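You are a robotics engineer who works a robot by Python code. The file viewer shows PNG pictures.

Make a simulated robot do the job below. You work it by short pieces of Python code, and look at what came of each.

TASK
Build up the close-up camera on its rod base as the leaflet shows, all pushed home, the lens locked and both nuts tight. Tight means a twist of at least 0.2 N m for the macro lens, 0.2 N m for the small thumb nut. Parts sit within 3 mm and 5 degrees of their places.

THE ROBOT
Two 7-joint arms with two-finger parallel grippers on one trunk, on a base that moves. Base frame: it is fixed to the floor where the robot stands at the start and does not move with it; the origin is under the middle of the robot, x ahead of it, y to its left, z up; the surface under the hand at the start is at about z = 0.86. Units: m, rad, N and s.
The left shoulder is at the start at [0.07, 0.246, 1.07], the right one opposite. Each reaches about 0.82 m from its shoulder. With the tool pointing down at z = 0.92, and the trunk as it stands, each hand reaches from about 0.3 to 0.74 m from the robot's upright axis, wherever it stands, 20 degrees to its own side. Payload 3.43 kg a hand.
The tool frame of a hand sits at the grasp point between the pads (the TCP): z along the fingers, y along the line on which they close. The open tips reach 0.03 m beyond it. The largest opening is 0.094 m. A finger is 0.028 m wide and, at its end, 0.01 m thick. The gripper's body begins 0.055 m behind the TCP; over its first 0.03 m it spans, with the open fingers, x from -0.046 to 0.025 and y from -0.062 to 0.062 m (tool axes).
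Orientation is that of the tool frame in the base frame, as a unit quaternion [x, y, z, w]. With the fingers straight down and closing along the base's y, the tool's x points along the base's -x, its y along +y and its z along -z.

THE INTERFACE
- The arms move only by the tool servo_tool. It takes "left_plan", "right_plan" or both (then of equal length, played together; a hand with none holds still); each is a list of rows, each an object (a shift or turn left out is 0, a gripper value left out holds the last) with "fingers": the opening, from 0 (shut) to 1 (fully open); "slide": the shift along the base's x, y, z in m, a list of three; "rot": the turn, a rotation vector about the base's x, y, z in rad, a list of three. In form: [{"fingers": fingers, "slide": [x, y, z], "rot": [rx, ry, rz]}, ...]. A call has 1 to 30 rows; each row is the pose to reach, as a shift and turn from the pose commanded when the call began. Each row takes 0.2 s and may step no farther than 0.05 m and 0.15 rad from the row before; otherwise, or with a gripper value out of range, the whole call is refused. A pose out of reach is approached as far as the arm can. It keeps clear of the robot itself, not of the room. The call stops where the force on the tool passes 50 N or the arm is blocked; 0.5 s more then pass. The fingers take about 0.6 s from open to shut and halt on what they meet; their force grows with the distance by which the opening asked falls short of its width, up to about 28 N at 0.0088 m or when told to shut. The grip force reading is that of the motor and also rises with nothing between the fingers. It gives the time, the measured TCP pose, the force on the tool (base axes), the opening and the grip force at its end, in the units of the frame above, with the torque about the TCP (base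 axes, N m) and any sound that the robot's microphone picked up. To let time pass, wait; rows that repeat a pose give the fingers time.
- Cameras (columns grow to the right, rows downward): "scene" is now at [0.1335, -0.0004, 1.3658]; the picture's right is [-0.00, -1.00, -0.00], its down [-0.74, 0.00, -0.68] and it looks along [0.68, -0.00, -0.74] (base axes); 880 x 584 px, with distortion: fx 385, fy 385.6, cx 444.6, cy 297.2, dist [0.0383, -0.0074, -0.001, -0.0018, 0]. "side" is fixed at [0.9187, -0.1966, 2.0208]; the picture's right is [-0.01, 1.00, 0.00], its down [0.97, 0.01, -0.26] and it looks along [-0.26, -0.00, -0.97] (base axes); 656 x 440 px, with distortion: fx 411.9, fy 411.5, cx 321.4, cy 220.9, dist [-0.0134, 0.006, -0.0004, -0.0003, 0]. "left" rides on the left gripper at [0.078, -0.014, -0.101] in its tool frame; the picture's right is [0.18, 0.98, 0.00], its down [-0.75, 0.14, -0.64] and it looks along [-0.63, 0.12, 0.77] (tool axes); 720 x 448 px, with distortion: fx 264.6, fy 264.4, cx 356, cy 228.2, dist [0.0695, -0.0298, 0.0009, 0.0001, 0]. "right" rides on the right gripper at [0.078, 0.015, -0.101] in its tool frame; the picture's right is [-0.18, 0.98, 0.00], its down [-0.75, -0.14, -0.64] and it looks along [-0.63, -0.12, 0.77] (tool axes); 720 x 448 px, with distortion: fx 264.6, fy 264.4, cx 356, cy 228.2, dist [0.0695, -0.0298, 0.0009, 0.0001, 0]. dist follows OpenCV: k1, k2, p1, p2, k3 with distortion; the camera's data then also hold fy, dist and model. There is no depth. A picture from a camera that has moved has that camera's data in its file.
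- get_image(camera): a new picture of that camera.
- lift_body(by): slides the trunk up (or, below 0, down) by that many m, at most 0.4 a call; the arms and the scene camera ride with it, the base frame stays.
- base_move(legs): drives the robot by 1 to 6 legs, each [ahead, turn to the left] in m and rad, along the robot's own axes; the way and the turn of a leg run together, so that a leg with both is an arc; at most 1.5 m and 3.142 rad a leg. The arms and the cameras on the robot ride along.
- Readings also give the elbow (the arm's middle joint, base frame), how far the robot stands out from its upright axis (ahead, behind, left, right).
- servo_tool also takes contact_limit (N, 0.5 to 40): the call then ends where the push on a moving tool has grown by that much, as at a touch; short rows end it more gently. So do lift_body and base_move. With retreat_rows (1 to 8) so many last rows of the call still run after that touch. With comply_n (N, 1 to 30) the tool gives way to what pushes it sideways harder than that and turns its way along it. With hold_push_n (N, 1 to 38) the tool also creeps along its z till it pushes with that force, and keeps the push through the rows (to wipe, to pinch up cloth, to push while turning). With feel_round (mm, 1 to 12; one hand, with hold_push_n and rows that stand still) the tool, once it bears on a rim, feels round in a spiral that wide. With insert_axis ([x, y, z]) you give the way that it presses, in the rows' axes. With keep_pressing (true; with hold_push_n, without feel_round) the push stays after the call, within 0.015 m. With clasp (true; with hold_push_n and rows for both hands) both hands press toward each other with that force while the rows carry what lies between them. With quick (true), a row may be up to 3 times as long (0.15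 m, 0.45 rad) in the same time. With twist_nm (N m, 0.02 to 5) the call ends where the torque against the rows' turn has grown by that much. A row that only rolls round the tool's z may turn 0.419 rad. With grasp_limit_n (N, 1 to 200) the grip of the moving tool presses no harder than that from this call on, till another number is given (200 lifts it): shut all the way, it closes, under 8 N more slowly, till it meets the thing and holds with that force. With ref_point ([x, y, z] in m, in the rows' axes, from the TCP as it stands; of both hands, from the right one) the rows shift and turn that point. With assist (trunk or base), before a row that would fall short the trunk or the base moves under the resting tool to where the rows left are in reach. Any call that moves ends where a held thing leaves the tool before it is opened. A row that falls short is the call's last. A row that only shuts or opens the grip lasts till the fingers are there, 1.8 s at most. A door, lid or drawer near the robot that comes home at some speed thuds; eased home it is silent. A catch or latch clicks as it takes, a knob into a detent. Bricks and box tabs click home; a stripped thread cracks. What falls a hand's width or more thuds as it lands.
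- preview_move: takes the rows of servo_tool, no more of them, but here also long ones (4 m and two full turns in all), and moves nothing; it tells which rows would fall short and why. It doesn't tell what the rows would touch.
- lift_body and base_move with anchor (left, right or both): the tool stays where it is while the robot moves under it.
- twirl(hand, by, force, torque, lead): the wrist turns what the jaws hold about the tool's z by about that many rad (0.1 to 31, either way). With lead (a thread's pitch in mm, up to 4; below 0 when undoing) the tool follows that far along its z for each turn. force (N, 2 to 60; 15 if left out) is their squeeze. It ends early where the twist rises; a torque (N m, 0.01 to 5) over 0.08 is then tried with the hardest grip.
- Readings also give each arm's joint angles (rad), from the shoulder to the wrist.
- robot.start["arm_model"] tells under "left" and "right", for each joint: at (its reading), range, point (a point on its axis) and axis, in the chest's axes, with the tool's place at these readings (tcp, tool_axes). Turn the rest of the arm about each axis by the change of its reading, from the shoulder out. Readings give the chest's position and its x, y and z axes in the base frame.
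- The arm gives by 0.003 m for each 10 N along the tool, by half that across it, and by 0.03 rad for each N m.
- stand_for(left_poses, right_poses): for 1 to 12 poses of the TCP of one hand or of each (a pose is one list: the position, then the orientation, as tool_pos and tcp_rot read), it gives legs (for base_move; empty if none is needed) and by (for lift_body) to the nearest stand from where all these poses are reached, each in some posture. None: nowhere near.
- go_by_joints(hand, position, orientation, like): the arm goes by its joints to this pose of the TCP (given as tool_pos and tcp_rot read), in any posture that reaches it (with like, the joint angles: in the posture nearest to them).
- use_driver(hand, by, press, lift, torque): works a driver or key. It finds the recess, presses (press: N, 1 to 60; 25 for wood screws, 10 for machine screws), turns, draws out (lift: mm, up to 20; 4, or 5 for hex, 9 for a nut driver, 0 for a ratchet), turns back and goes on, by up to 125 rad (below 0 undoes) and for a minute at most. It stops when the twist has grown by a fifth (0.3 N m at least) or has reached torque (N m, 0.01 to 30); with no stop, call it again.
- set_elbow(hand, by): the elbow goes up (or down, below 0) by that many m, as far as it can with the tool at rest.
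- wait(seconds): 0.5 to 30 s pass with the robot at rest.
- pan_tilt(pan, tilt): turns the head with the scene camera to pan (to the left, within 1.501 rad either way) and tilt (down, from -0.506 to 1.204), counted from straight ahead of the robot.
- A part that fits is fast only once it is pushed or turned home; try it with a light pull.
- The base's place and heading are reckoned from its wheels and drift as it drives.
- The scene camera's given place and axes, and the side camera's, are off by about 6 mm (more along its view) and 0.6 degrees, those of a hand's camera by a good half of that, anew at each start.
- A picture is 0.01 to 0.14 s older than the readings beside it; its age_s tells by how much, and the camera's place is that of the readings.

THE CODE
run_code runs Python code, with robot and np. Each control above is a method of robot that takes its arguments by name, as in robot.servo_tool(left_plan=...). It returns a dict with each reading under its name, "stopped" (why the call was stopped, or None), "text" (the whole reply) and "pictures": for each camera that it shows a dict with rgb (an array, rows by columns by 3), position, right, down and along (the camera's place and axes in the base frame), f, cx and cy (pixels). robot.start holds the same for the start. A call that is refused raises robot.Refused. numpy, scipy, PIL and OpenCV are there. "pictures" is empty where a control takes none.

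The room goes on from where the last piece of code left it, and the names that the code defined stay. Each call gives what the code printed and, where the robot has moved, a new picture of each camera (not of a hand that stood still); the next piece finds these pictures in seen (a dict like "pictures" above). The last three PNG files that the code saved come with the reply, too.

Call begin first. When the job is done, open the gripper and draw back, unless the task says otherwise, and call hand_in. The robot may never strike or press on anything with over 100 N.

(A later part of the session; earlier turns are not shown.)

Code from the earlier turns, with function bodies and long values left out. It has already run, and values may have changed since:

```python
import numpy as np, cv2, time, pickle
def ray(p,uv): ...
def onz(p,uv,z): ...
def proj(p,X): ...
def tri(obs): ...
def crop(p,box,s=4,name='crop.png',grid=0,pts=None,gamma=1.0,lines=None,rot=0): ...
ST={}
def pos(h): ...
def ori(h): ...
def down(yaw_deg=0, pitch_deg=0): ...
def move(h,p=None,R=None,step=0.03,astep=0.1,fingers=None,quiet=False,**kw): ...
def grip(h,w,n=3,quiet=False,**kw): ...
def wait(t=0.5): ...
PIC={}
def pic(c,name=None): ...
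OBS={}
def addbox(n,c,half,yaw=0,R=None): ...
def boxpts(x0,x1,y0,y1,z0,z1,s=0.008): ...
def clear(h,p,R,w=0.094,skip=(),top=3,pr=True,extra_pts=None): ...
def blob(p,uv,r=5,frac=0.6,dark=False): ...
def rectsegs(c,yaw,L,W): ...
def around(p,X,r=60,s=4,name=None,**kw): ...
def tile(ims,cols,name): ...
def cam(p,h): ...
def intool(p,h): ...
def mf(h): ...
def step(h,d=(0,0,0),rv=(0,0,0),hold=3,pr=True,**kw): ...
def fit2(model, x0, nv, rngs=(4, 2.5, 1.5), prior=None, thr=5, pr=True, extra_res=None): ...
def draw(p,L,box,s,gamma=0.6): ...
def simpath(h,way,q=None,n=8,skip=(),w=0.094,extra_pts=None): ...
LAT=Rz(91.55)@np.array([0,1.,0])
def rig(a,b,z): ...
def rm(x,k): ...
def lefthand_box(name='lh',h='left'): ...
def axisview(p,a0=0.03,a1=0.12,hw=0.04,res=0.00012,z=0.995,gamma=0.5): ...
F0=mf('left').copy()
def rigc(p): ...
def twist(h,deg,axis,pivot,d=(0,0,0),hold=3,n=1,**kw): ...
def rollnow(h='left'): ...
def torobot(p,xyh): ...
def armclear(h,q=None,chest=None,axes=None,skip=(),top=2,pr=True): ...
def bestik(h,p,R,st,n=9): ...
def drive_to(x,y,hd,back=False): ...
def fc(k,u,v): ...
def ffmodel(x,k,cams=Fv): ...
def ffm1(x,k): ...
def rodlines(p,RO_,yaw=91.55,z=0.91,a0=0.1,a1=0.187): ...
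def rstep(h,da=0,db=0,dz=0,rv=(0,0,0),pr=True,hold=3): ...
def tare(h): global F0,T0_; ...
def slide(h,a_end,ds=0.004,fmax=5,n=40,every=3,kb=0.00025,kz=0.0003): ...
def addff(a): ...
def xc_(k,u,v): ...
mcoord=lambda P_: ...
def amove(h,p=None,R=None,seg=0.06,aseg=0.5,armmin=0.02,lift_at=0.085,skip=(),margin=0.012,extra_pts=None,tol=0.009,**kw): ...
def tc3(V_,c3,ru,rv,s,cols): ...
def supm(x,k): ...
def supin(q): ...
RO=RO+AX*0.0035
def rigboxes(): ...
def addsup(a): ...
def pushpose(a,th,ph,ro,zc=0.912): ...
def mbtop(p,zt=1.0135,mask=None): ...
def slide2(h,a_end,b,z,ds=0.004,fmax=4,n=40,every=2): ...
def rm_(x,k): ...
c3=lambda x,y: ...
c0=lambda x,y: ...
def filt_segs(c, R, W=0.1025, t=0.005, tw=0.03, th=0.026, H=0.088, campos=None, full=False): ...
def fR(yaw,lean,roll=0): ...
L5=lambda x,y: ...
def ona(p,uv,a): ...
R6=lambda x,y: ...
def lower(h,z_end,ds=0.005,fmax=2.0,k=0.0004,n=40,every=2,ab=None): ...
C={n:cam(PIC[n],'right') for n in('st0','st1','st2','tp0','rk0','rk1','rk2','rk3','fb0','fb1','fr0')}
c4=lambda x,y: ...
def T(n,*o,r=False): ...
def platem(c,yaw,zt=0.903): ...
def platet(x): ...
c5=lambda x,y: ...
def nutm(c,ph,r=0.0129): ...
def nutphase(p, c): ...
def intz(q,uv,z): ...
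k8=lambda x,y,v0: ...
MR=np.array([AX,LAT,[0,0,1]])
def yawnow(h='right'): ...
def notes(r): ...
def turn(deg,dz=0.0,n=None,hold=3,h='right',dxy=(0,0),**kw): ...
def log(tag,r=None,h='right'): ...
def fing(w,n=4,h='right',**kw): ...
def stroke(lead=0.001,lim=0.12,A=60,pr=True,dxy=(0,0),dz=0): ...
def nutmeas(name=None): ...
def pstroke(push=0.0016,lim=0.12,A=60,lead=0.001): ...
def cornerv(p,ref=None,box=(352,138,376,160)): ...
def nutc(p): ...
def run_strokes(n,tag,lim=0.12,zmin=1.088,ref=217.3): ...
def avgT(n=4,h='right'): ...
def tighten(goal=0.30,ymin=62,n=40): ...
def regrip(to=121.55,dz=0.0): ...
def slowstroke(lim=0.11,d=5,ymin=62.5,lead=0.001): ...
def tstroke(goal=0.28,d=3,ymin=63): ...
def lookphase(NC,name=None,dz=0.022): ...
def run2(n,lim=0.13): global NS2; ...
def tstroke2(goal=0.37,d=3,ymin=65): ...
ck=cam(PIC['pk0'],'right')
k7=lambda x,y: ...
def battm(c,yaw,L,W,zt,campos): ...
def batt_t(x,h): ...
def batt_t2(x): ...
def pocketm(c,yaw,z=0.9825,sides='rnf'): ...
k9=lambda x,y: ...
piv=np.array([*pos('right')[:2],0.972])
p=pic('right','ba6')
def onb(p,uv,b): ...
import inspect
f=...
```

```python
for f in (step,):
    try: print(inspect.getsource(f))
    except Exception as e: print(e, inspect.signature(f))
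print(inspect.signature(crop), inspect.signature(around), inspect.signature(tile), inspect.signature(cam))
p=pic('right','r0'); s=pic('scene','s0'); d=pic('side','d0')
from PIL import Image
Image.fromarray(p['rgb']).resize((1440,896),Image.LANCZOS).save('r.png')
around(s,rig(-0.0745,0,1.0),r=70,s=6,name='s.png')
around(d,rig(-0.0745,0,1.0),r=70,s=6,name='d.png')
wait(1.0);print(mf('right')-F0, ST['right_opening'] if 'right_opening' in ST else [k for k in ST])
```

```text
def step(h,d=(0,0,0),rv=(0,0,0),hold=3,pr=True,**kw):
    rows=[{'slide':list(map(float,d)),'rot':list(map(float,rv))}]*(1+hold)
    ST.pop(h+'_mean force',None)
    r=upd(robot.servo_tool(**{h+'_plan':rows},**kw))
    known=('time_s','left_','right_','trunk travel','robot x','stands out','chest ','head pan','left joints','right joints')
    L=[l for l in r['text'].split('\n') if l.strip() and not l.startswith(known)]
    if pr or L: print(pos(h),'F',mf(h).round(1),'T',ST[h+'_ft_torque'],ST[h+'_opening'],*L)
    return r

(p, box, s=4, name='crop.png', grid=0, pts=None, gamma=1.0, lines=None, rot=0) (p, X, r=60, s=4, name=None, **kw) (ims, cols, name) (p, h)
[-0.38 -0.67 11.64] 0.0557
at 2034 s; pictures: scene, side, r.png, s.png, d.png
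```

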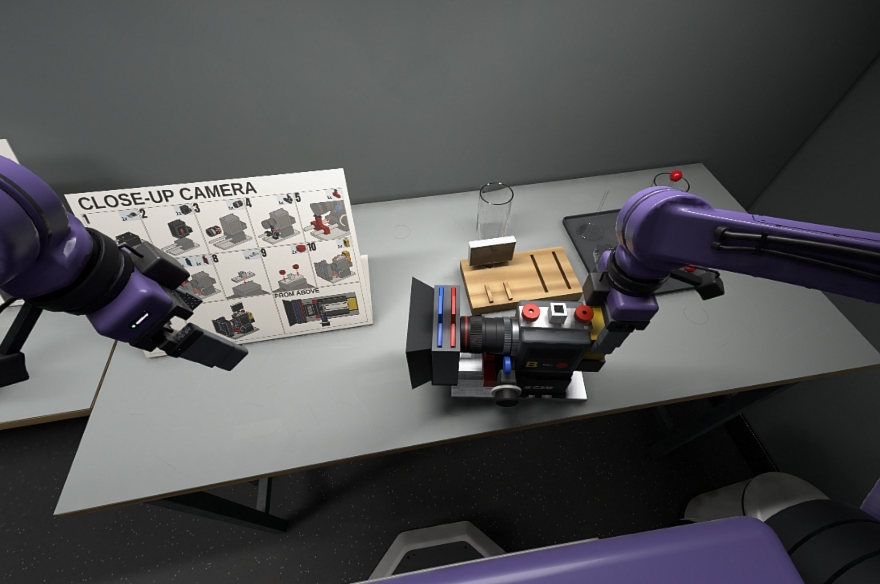

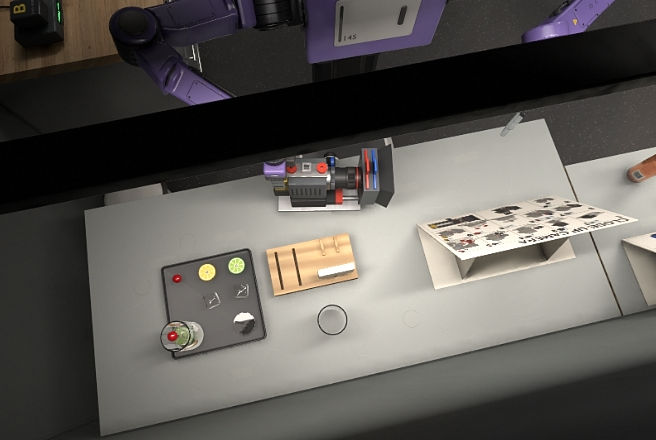

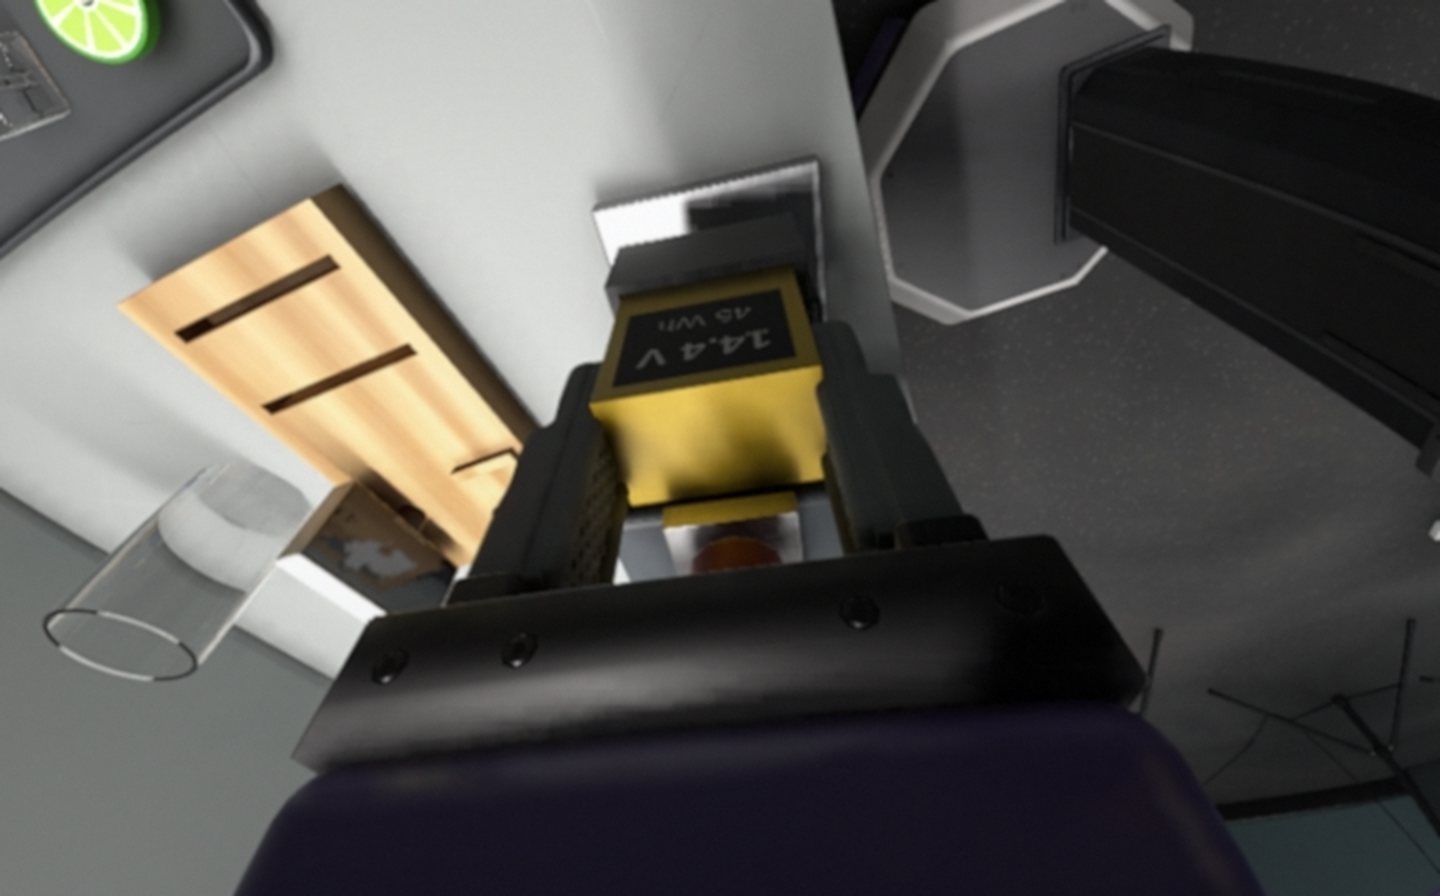

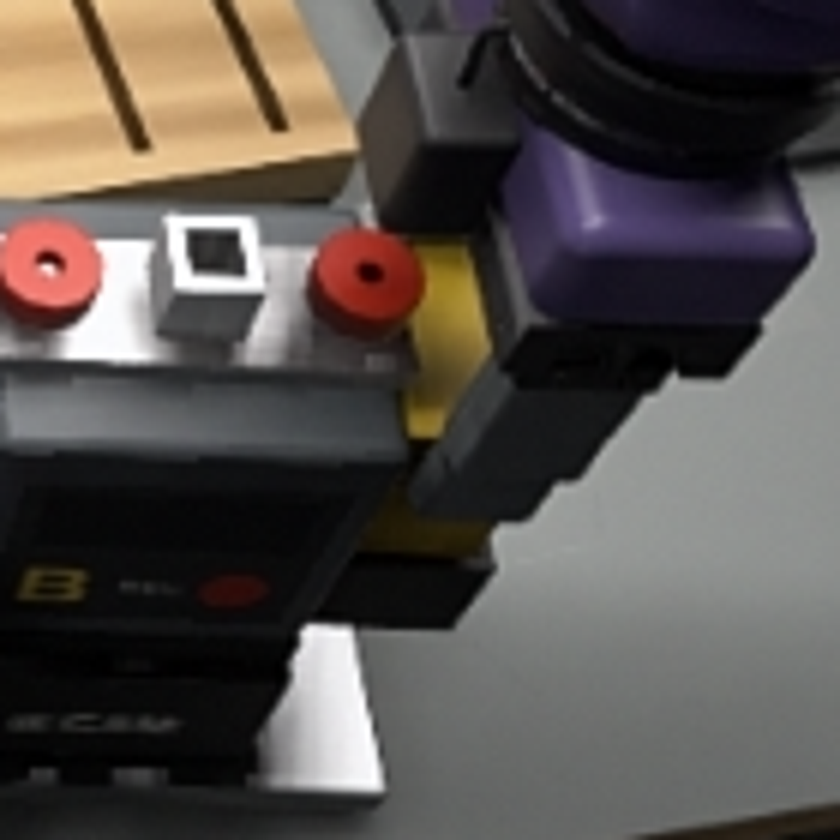

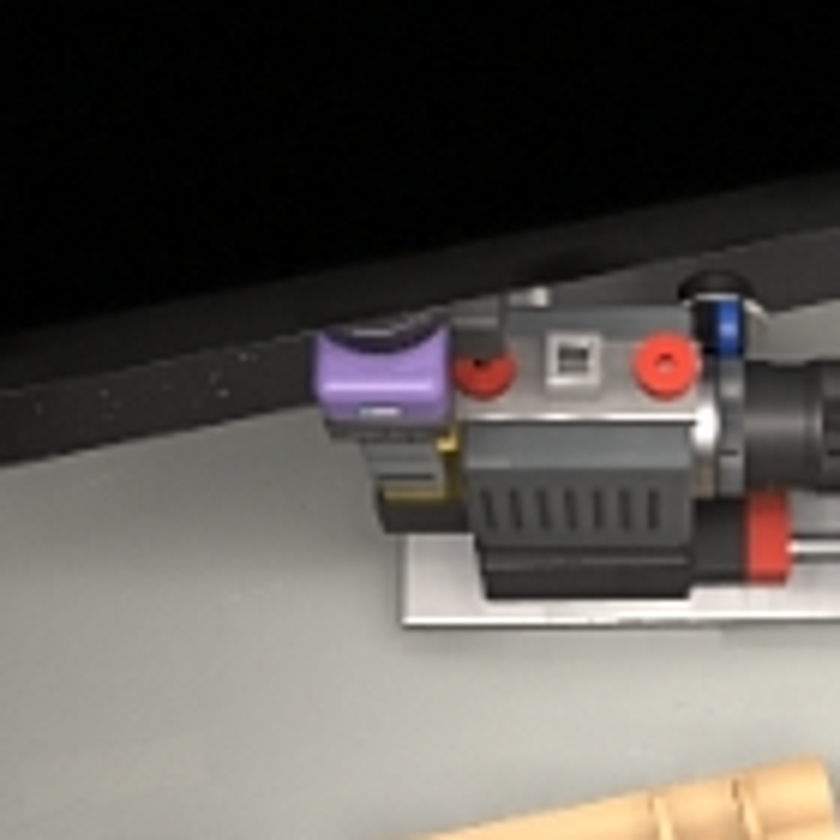

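```python
for i in range(8):
    f=rstep('right',0,0,-0.001,hold=2)
    if np.linalg.norm(f)>19 or ST['stopped']: break
p=pic('right','r1'); s=pic('scene','s1')
Image.fromarray(p['rgb']).resize((1440,896),Image.LANCZOS).save('r.png')
around(s,rig(-0.0745,0,1.0),r=70,s=6,name='s.png')
```

```text
[ -74.5    0.8 1046.6] F [-0.5  0.4 12.4] T [-0.   -0.01 -0.  ] 
[ -73.    -0.3 1044.5] F [ 0.1  0.5 11.2] T [ 0.   -0.11  0.01] 
[ -73.7    0.9 1041. ] F [-0.8  0.2  9.6] T [ 0.02 -0.05  0.01] 
[ -73.6    0.5 1040.8] F [-0.9 -0.3 10.2] T [-0.    0.04 -0.  ] 
[ -73.8    0.7 1039.2] F [ 0.1 -0.3  9.8] T [-0.07 -0.06  0.06] 
[ -72.9    0.8 1039.2] F [-1.  -0.4  9.6] T [-0.02  0.    0.02] 
[ -73.4    0.4 1036.4] F [-0.3 -0.   9.9] T [-0.03 -0.08  0.04] 
[ 0.5253 -0.3049  1.037 ] F [0.  1.  8.1] T [0.07, -0.01, -0.01] 0.0557 heard: snap
[ -74.7    1.2 1037. ] F [ 1.  -0.1 10.3] T [-0.03 -0.08  0.02]
at 2039 s; pictures: scene, right, side, r.png, s.png
```

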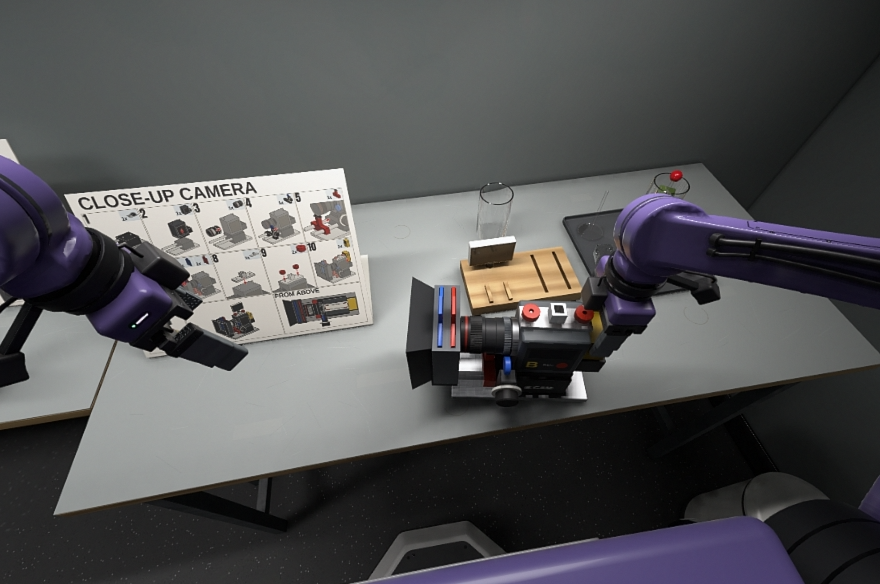

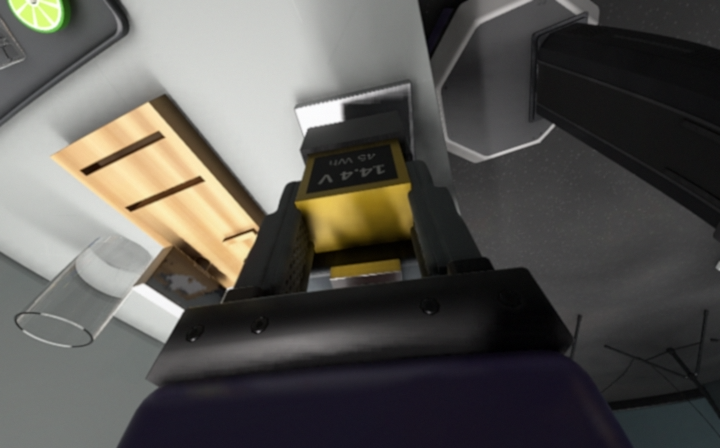

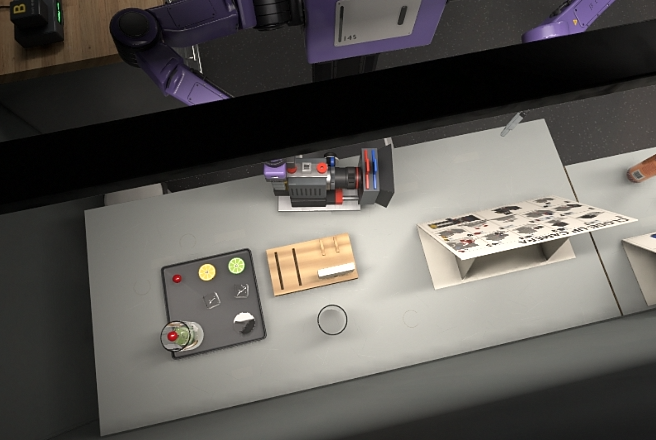

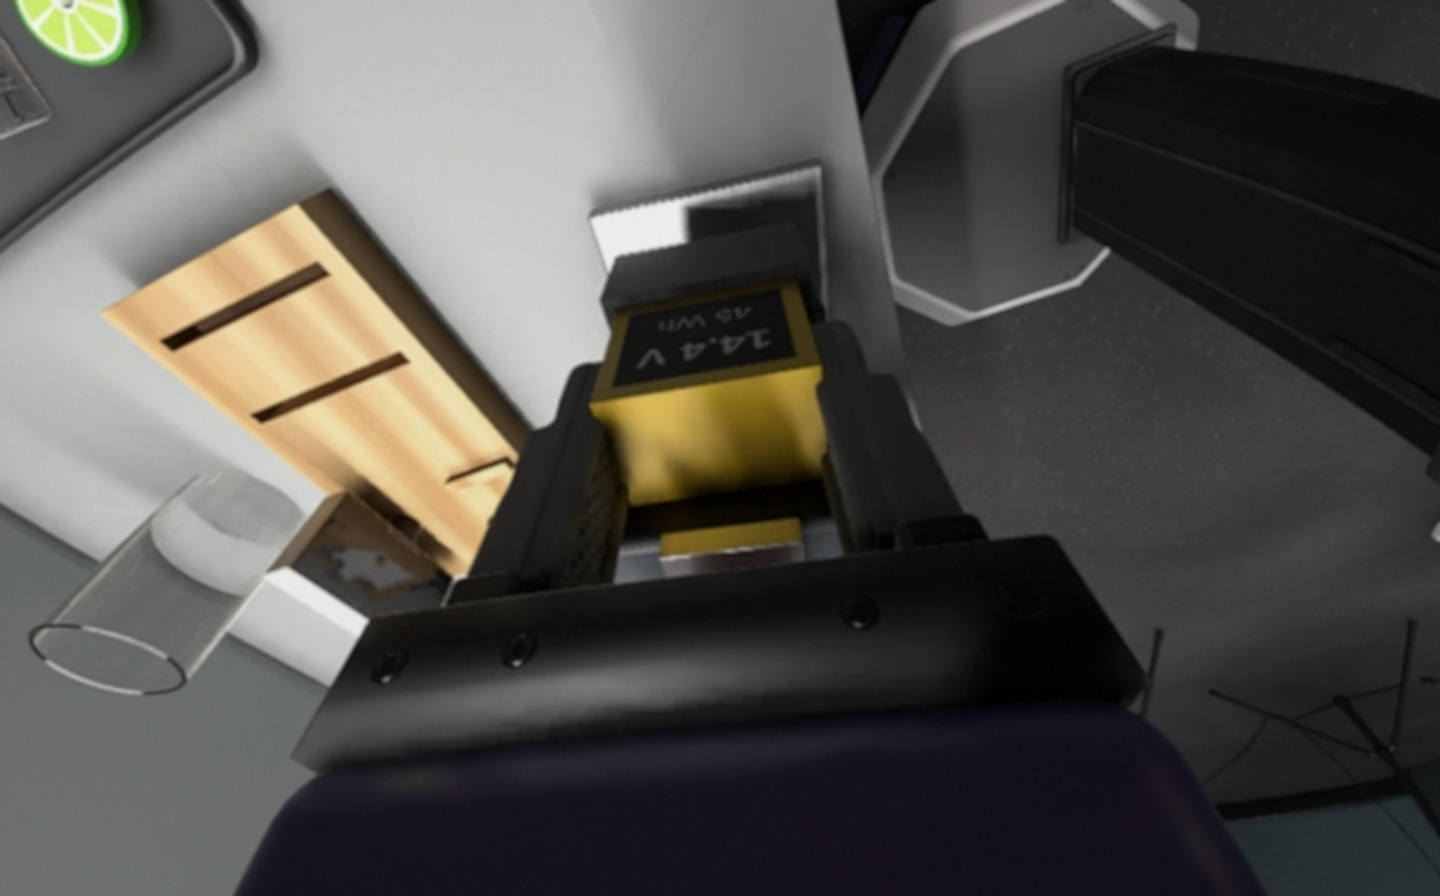

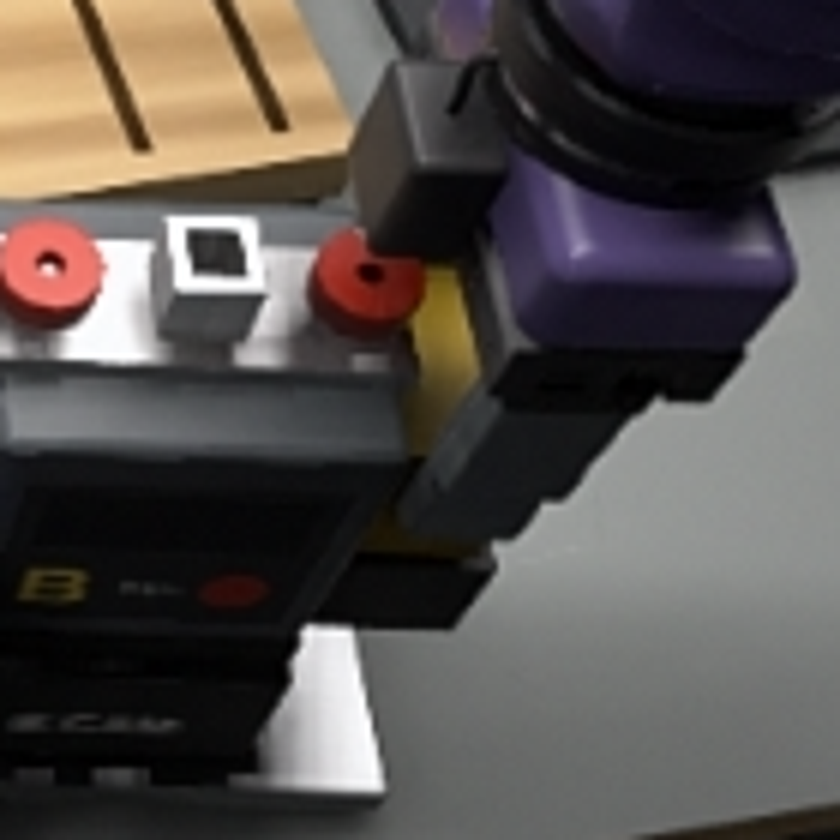

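```python
for i in range(5):
    f=rstep('right',0,0,-0.001,hold=2)
    if np.linalg.norm(f)>16 or ST['stopped']: break
```

```text
[ -74.     0.4 1035.3] F [-0.4 -0.   9.9] T [0.05 0.02 0.06] 
[ -74.     0.4 1035.3] F [-0.1 -0.2 10.2] T [ 0.02 -0.06 -0.  ] 
[ -74.2    0.3 1035.2] F [-0.1  0.  12.3] T [ 0.05 -0.1   0.02] 
[ -74.3    0.3 1035.2] F [-0.1 -0.7 14.8] T [ 0.07 -0.1   0.03] 
[ -74.3    0.3 1035.1] F [-0.9 -1.  17. ] T [ 0.09 -0.15 -0.  ]
at 2043 s; pictures: scene, side
```

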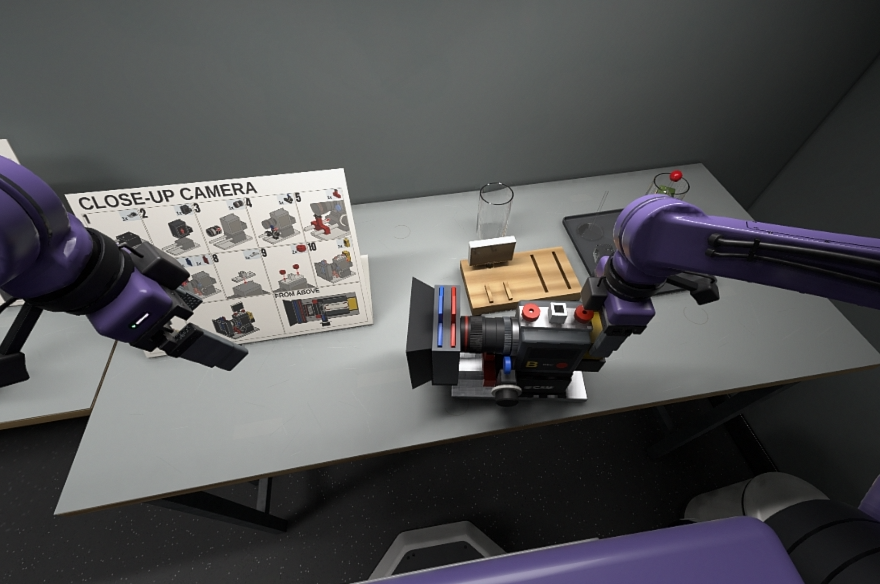

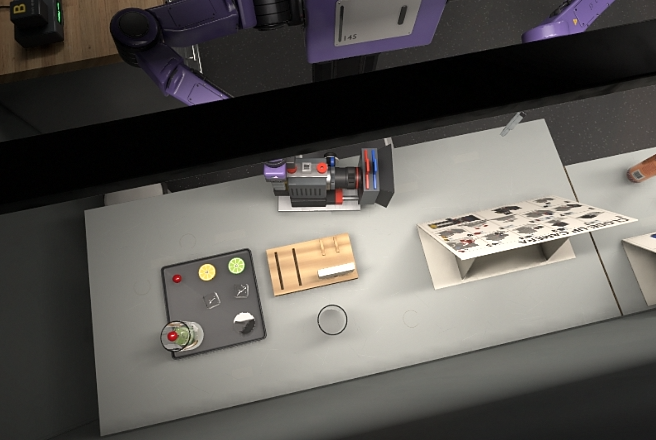

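```python
for i in range(8):
    f=rstep('right',0,0,0.001,hold=2)
    if f[2]<3.5: break
for w in (0.058,0.062,0.068):
    fing(w,3); print(ST['right_opening'],(mf('right')-F0).round(1))
for i in range(3):
    f=rstep('right',-0.0005,0,0.01,hold=1)
p=pic('right','r2'); s=pic('scene','s2')
Image.fromarray(p['rgb']).resize((1440,896),Image.LANCZOS).save('r.png')
```

```text
[ -74.3    0.3 1035.1] F [-1.7  0.4 15.8] T [ 0.04 -0.09  0.04] 
[ -74.3    0.3 1035.1] F [-1.5 -0.2 13.1] T [ 0.11 -0.16  0.06] 
[ -74.3    0.3 1035.1] F [-1.9  0.4 10.8] T [ 0.   -0.07  0.03] 
[ -74.3    0.3 1035.1] F [-1.4  0.2  8. ] T [-0.03 -0.11  0.05] 
[ -74.3    0.3 1035.1] F [-0.9  0.   5.9] T [-0.08 -0.13  0.05] 
[ -74.3    0.3 1035.2] F [-0.6  0.1  3.4] T [-0.08 -0.15  0.06] 
0.0584 [-0.1  0.2  3.2]
0.0623 [-0.8  0.5  3. ]
0.068 [-0.2 -0.3  2.4]
[ -73.9    0.4 1043. ] F [-0.4  1.   2.1] T [-0.05 -0.01  0.01] 
[ -75.    -1.5 1053.2] F [0.7 0.3 2.8] T [ 0.03 -0.01  0.01] 
[ -75.8    0.3 1063. ] F [-1.4  0.2  2.2] T [-0.   -0.01  0.01]
at 2053 s; pictures: scene, right, side, r.png
```

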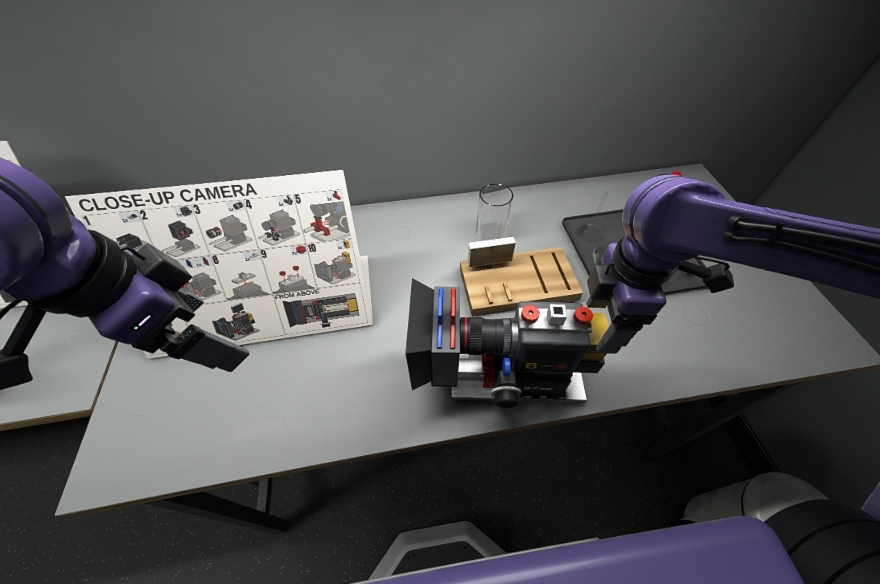

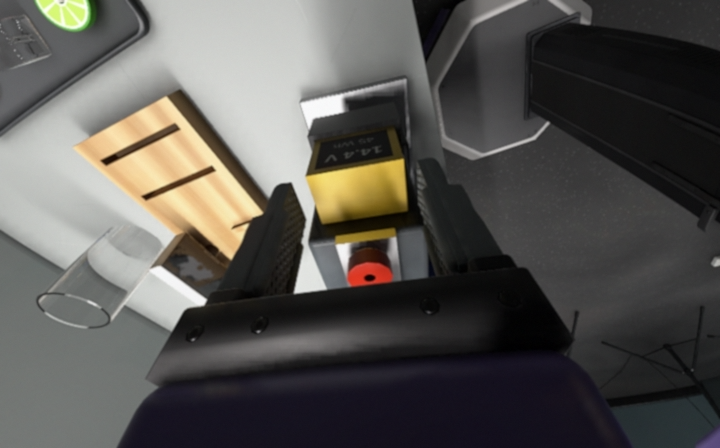

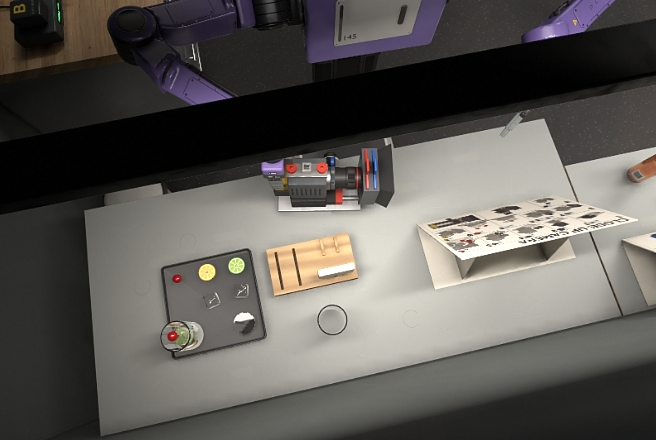

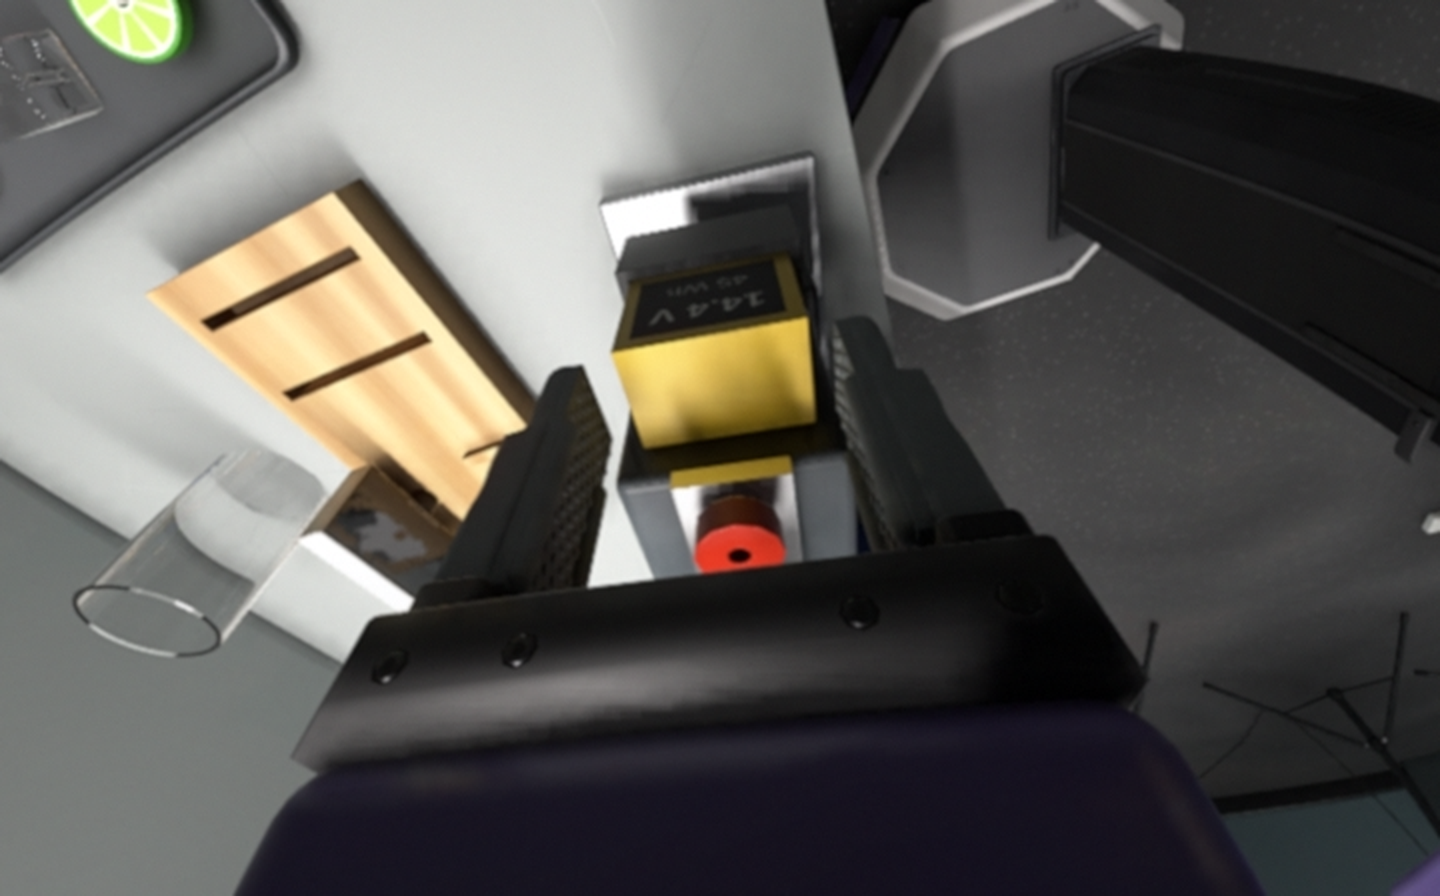

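```python
move('right',rig(-0.076,0,1.18),down(91),quiet=True)
print(pos('right'))
print(list(PIC.keys()))
print({k:(np.min(v,0).round(3),np.max(v,0).round(3)) if hasattr(v,'shape') else v for k,v in OBS.items()})
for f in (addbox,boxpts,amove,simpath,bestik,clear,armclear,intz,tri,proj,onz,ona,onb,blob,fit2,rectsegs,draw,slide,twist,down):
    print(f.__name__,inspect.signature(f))
import os;print(sorted(os.listdir('.')))
```

```text
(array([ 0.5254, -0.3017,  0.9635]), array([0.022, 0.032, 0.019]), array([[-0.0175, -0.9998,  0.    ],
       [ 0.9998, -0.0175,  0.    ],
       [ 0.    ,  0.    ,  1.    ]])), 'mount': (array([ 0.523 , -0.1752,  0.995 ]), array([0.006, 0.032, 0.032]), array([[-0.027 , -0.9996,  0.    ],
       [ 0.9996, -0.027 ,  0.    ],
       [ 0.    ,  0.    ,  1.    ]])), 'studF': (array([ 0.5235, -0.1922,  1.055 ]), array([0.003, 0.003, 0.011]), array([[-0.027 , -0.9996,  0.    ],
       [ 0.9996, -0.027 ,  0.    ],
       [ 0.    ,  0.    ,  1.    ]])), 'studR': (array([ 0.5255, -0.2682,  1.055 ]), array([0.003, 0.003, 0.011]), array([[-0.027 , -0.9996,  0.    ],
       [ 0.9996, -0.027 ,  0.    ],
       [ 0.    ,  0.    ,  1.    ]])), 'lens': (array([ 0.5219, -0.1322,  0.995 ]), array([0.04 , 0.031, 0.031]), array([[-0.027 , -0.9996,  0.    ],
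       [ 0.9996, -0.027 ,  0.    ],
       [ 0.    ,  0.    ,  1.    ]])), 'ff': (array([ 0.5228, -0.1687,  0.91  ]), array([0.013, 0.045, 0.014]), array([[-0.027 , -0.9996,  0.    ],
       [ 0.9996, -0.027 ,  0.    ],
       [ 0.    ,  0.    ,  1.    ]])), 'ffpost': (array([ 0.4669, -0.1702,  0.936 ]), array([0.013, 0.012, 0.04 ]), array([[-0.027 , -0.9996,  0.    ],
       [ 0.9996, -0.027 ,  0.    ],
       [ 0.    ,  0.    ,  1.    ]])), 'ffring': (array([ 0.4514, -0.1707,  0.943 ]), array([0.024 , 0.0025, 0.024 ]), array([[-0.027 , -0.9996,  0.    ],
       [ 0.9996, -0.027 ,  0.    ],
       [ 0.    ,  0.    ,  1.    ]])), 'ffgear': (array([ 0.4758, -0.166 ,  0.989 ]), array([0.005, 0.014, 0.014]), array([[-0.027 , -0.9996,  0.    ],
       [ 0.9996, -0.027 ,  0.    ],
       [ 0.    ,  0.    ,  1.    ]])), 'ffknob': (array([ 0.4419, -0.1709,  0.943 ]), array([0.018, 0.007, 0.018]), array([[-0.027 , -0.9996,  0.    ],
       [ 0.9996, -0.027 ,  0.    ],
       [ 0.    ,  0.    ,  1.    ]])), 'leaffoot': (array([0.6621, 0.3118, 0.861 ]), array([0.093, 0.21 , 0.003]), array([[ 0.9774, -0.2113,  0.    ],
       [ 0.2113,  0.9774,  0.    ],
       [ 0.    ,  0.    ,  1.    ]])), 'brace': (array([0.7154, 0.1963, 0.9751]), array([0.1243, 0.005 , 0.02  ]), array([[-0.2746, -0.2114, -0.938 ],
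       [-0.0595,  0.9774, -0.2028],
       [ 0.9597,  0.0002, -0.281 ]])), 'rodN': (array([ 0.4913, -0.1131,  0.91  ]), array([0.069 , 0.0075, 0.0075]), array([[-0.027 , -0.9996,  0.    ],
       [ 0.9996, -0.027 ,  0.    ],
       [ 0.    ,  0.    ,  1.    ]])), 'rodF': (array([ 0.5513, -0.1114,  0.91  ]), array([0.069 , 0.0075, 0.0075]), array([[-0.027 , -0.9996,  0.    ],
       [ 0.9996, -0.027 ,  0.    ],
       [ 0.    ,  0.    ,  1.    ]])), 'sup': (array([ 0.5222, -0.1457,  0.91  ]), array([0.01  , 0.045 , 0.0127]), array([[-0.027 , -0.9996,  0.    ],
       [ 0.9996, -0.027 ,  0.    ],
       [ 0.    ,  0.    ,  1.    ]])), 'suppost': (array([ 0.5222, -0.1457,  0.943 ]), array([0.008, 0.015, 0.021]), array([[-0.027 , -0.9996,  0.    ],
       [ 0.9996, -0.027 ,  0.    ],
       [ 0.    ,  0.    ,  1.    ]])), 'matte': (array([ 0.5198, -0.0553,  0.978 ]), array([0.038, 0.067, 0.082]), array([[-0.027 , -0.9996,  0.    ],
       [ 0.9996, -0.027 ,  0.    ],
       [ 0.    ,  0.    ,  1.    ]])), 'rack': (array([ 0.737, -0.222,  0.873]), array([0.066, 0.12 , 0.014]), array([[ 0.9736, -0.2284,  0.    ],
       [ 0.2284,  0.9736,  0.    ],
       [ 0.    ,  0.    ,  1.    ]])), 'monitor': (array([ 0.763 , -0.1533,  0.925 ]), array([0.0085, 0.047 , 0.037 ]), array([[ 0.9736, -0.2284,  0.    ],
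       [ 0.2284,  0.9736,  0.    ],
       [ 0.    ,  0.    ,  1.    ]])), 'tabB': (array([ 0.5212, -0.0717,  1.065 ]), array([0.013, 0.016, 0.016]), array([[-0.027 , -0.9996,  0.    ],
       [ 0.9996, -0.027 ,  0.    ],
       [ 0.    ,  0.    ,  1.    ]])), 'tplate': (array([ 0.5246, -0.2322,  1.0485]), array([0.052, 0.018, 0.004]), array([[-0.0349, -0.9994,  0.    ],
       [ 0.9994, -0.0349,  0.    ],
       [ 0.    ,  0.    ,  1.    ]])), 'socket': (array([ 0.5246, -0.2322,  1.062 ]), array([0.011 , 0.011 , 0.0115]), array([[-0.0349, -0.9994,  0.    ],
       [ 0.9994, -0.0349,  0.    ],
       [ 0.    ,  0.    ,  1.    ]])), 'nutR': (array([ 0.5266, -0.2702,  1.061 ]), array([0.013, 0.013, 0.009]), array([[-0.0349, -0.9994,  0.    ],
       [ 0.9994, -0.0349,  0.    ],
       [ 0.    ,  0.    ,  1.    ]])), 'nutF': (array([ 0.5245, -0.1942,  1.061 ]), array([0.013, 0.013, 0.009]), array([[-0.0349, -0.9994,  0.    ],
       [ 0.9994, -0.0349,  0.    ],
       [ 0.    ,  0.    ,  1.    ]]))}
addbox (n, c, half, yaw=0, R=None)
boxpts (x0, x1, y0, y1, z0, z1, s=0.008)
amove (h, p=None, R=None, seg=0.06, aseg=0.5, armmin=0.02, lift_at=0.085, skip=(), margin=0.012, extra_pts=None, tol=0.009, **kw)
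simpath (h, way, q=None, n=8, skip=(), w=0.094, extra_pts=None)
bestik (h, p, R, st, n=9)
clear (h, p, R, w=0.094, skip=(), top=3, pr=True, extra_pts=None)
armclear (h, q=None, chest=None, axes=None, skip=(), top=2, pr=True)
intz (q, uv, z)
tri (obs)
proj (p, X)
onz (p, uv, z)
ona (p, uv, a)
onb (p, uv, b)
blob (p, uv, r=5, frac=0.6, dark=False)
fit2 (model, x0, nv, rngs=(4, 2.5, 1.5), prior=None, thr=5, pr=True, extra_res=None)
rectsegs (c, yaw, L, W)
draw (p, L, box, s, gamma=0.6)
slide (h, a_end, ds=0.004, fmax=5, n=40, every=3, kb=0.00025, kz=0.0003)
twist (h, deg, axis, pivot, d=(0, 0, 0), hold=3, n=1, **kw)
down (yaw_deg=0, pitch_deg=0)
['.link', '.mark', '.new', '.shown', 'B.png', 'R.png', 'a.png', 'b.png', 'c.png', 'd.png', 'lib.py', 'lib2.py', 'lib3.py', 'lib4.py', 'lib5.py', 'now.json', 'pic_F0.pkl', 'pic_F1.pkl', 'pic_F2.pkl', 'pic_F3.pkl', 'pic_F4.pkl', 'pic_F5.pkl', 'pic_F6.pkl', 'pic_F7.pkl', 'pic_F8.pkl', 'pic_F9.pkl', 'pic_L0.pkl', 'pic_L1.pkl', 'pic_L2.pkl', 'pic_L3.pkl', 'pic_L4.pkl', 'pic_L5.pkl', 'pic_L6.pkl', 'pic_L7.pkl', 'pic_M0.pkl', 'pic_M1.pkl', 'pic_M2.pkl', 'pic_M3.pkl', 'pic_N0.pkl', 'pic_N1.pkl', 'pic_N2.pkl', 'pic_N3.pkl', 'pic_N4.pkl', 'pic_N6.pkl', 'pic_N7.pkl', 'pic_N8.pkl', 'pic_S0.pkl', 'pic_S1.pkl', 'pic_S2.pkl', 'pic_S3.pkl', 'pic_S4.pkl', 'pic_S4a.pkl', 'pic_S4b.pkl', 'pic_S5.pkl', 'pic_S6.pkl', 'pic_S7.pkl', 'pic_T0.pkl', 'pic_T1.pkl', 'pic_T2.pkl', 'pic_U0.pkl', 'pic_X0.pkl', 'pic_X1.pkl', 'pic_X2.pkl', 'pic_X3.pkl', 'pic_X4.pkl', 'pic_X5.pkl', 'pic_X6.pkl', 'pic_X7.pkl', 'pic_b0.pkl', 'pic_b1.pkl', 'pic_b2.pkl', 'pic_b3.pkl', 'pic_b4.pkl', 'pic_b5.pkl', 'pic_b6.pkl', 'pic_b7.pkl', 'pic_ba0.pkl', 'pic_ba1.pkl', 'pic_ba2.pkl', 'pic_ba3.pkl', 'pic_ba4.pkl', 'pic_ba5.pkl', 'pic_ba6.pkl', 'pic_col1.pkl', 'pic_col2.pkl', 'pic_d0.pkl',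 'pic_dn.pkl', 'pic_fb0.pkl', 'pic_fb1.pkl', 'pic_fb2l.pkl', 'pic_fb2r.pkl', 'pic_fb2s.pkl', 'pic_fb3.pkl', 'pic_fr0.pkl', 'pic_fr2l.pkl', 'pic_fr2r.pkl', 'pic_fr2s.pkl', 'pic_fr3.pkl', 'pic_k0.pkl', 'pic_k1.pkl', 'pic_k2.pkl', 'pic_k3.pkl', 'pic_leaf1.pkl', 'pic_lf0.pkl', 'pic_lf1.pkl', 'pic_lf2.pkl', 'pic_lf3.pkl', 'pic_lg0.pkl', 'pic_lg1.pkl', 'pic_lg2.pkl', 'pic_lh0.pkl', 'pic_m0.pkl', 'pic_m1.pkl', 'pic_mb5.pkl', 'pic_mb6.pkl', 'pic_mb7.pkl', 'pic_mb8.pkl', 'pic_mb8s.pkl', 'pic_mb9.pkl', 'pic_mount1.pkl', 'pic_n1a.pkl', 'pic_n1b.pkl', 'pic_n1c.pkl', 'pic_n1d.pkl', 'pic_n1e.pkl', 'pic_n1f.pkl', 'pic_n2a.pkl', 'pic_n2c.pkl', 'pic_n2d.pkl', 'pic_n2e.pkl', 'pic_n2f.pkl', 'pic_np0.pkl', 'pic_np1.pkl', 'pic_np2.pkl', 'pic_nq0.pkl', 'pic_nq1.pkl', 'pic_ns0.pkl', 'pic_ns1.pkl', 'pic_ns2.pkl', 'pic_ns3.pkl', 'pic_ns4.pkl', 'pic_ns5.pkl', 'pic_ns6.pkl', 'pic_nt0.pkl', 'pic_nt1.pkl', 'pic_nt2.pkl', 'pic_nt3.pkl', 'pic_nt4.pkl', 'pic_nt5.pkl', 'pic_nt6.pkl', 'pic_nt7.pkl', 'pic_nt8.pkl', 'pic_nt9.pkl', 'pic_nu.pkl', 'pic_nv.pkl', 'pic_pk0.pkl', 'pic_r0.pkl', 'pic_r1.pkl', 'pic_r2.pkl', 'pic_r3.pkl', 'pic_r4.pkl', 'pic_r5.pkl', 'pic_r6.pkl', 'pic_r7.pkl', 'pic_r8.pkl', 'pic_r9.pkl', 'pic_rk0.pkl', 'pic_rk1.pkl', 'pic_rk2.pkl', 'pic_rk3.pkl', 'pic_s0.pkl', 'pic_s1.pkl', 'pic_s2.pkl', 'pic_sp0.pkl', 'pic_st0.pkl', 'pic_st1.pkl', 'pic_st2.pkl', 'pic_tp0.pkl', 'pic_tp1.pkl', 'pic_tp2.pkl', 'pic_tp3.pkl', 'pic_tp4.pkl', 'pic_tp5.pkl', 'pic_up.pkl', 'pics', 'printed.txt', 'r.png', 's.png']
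at 2054 s; pictures: scene, right, side
```

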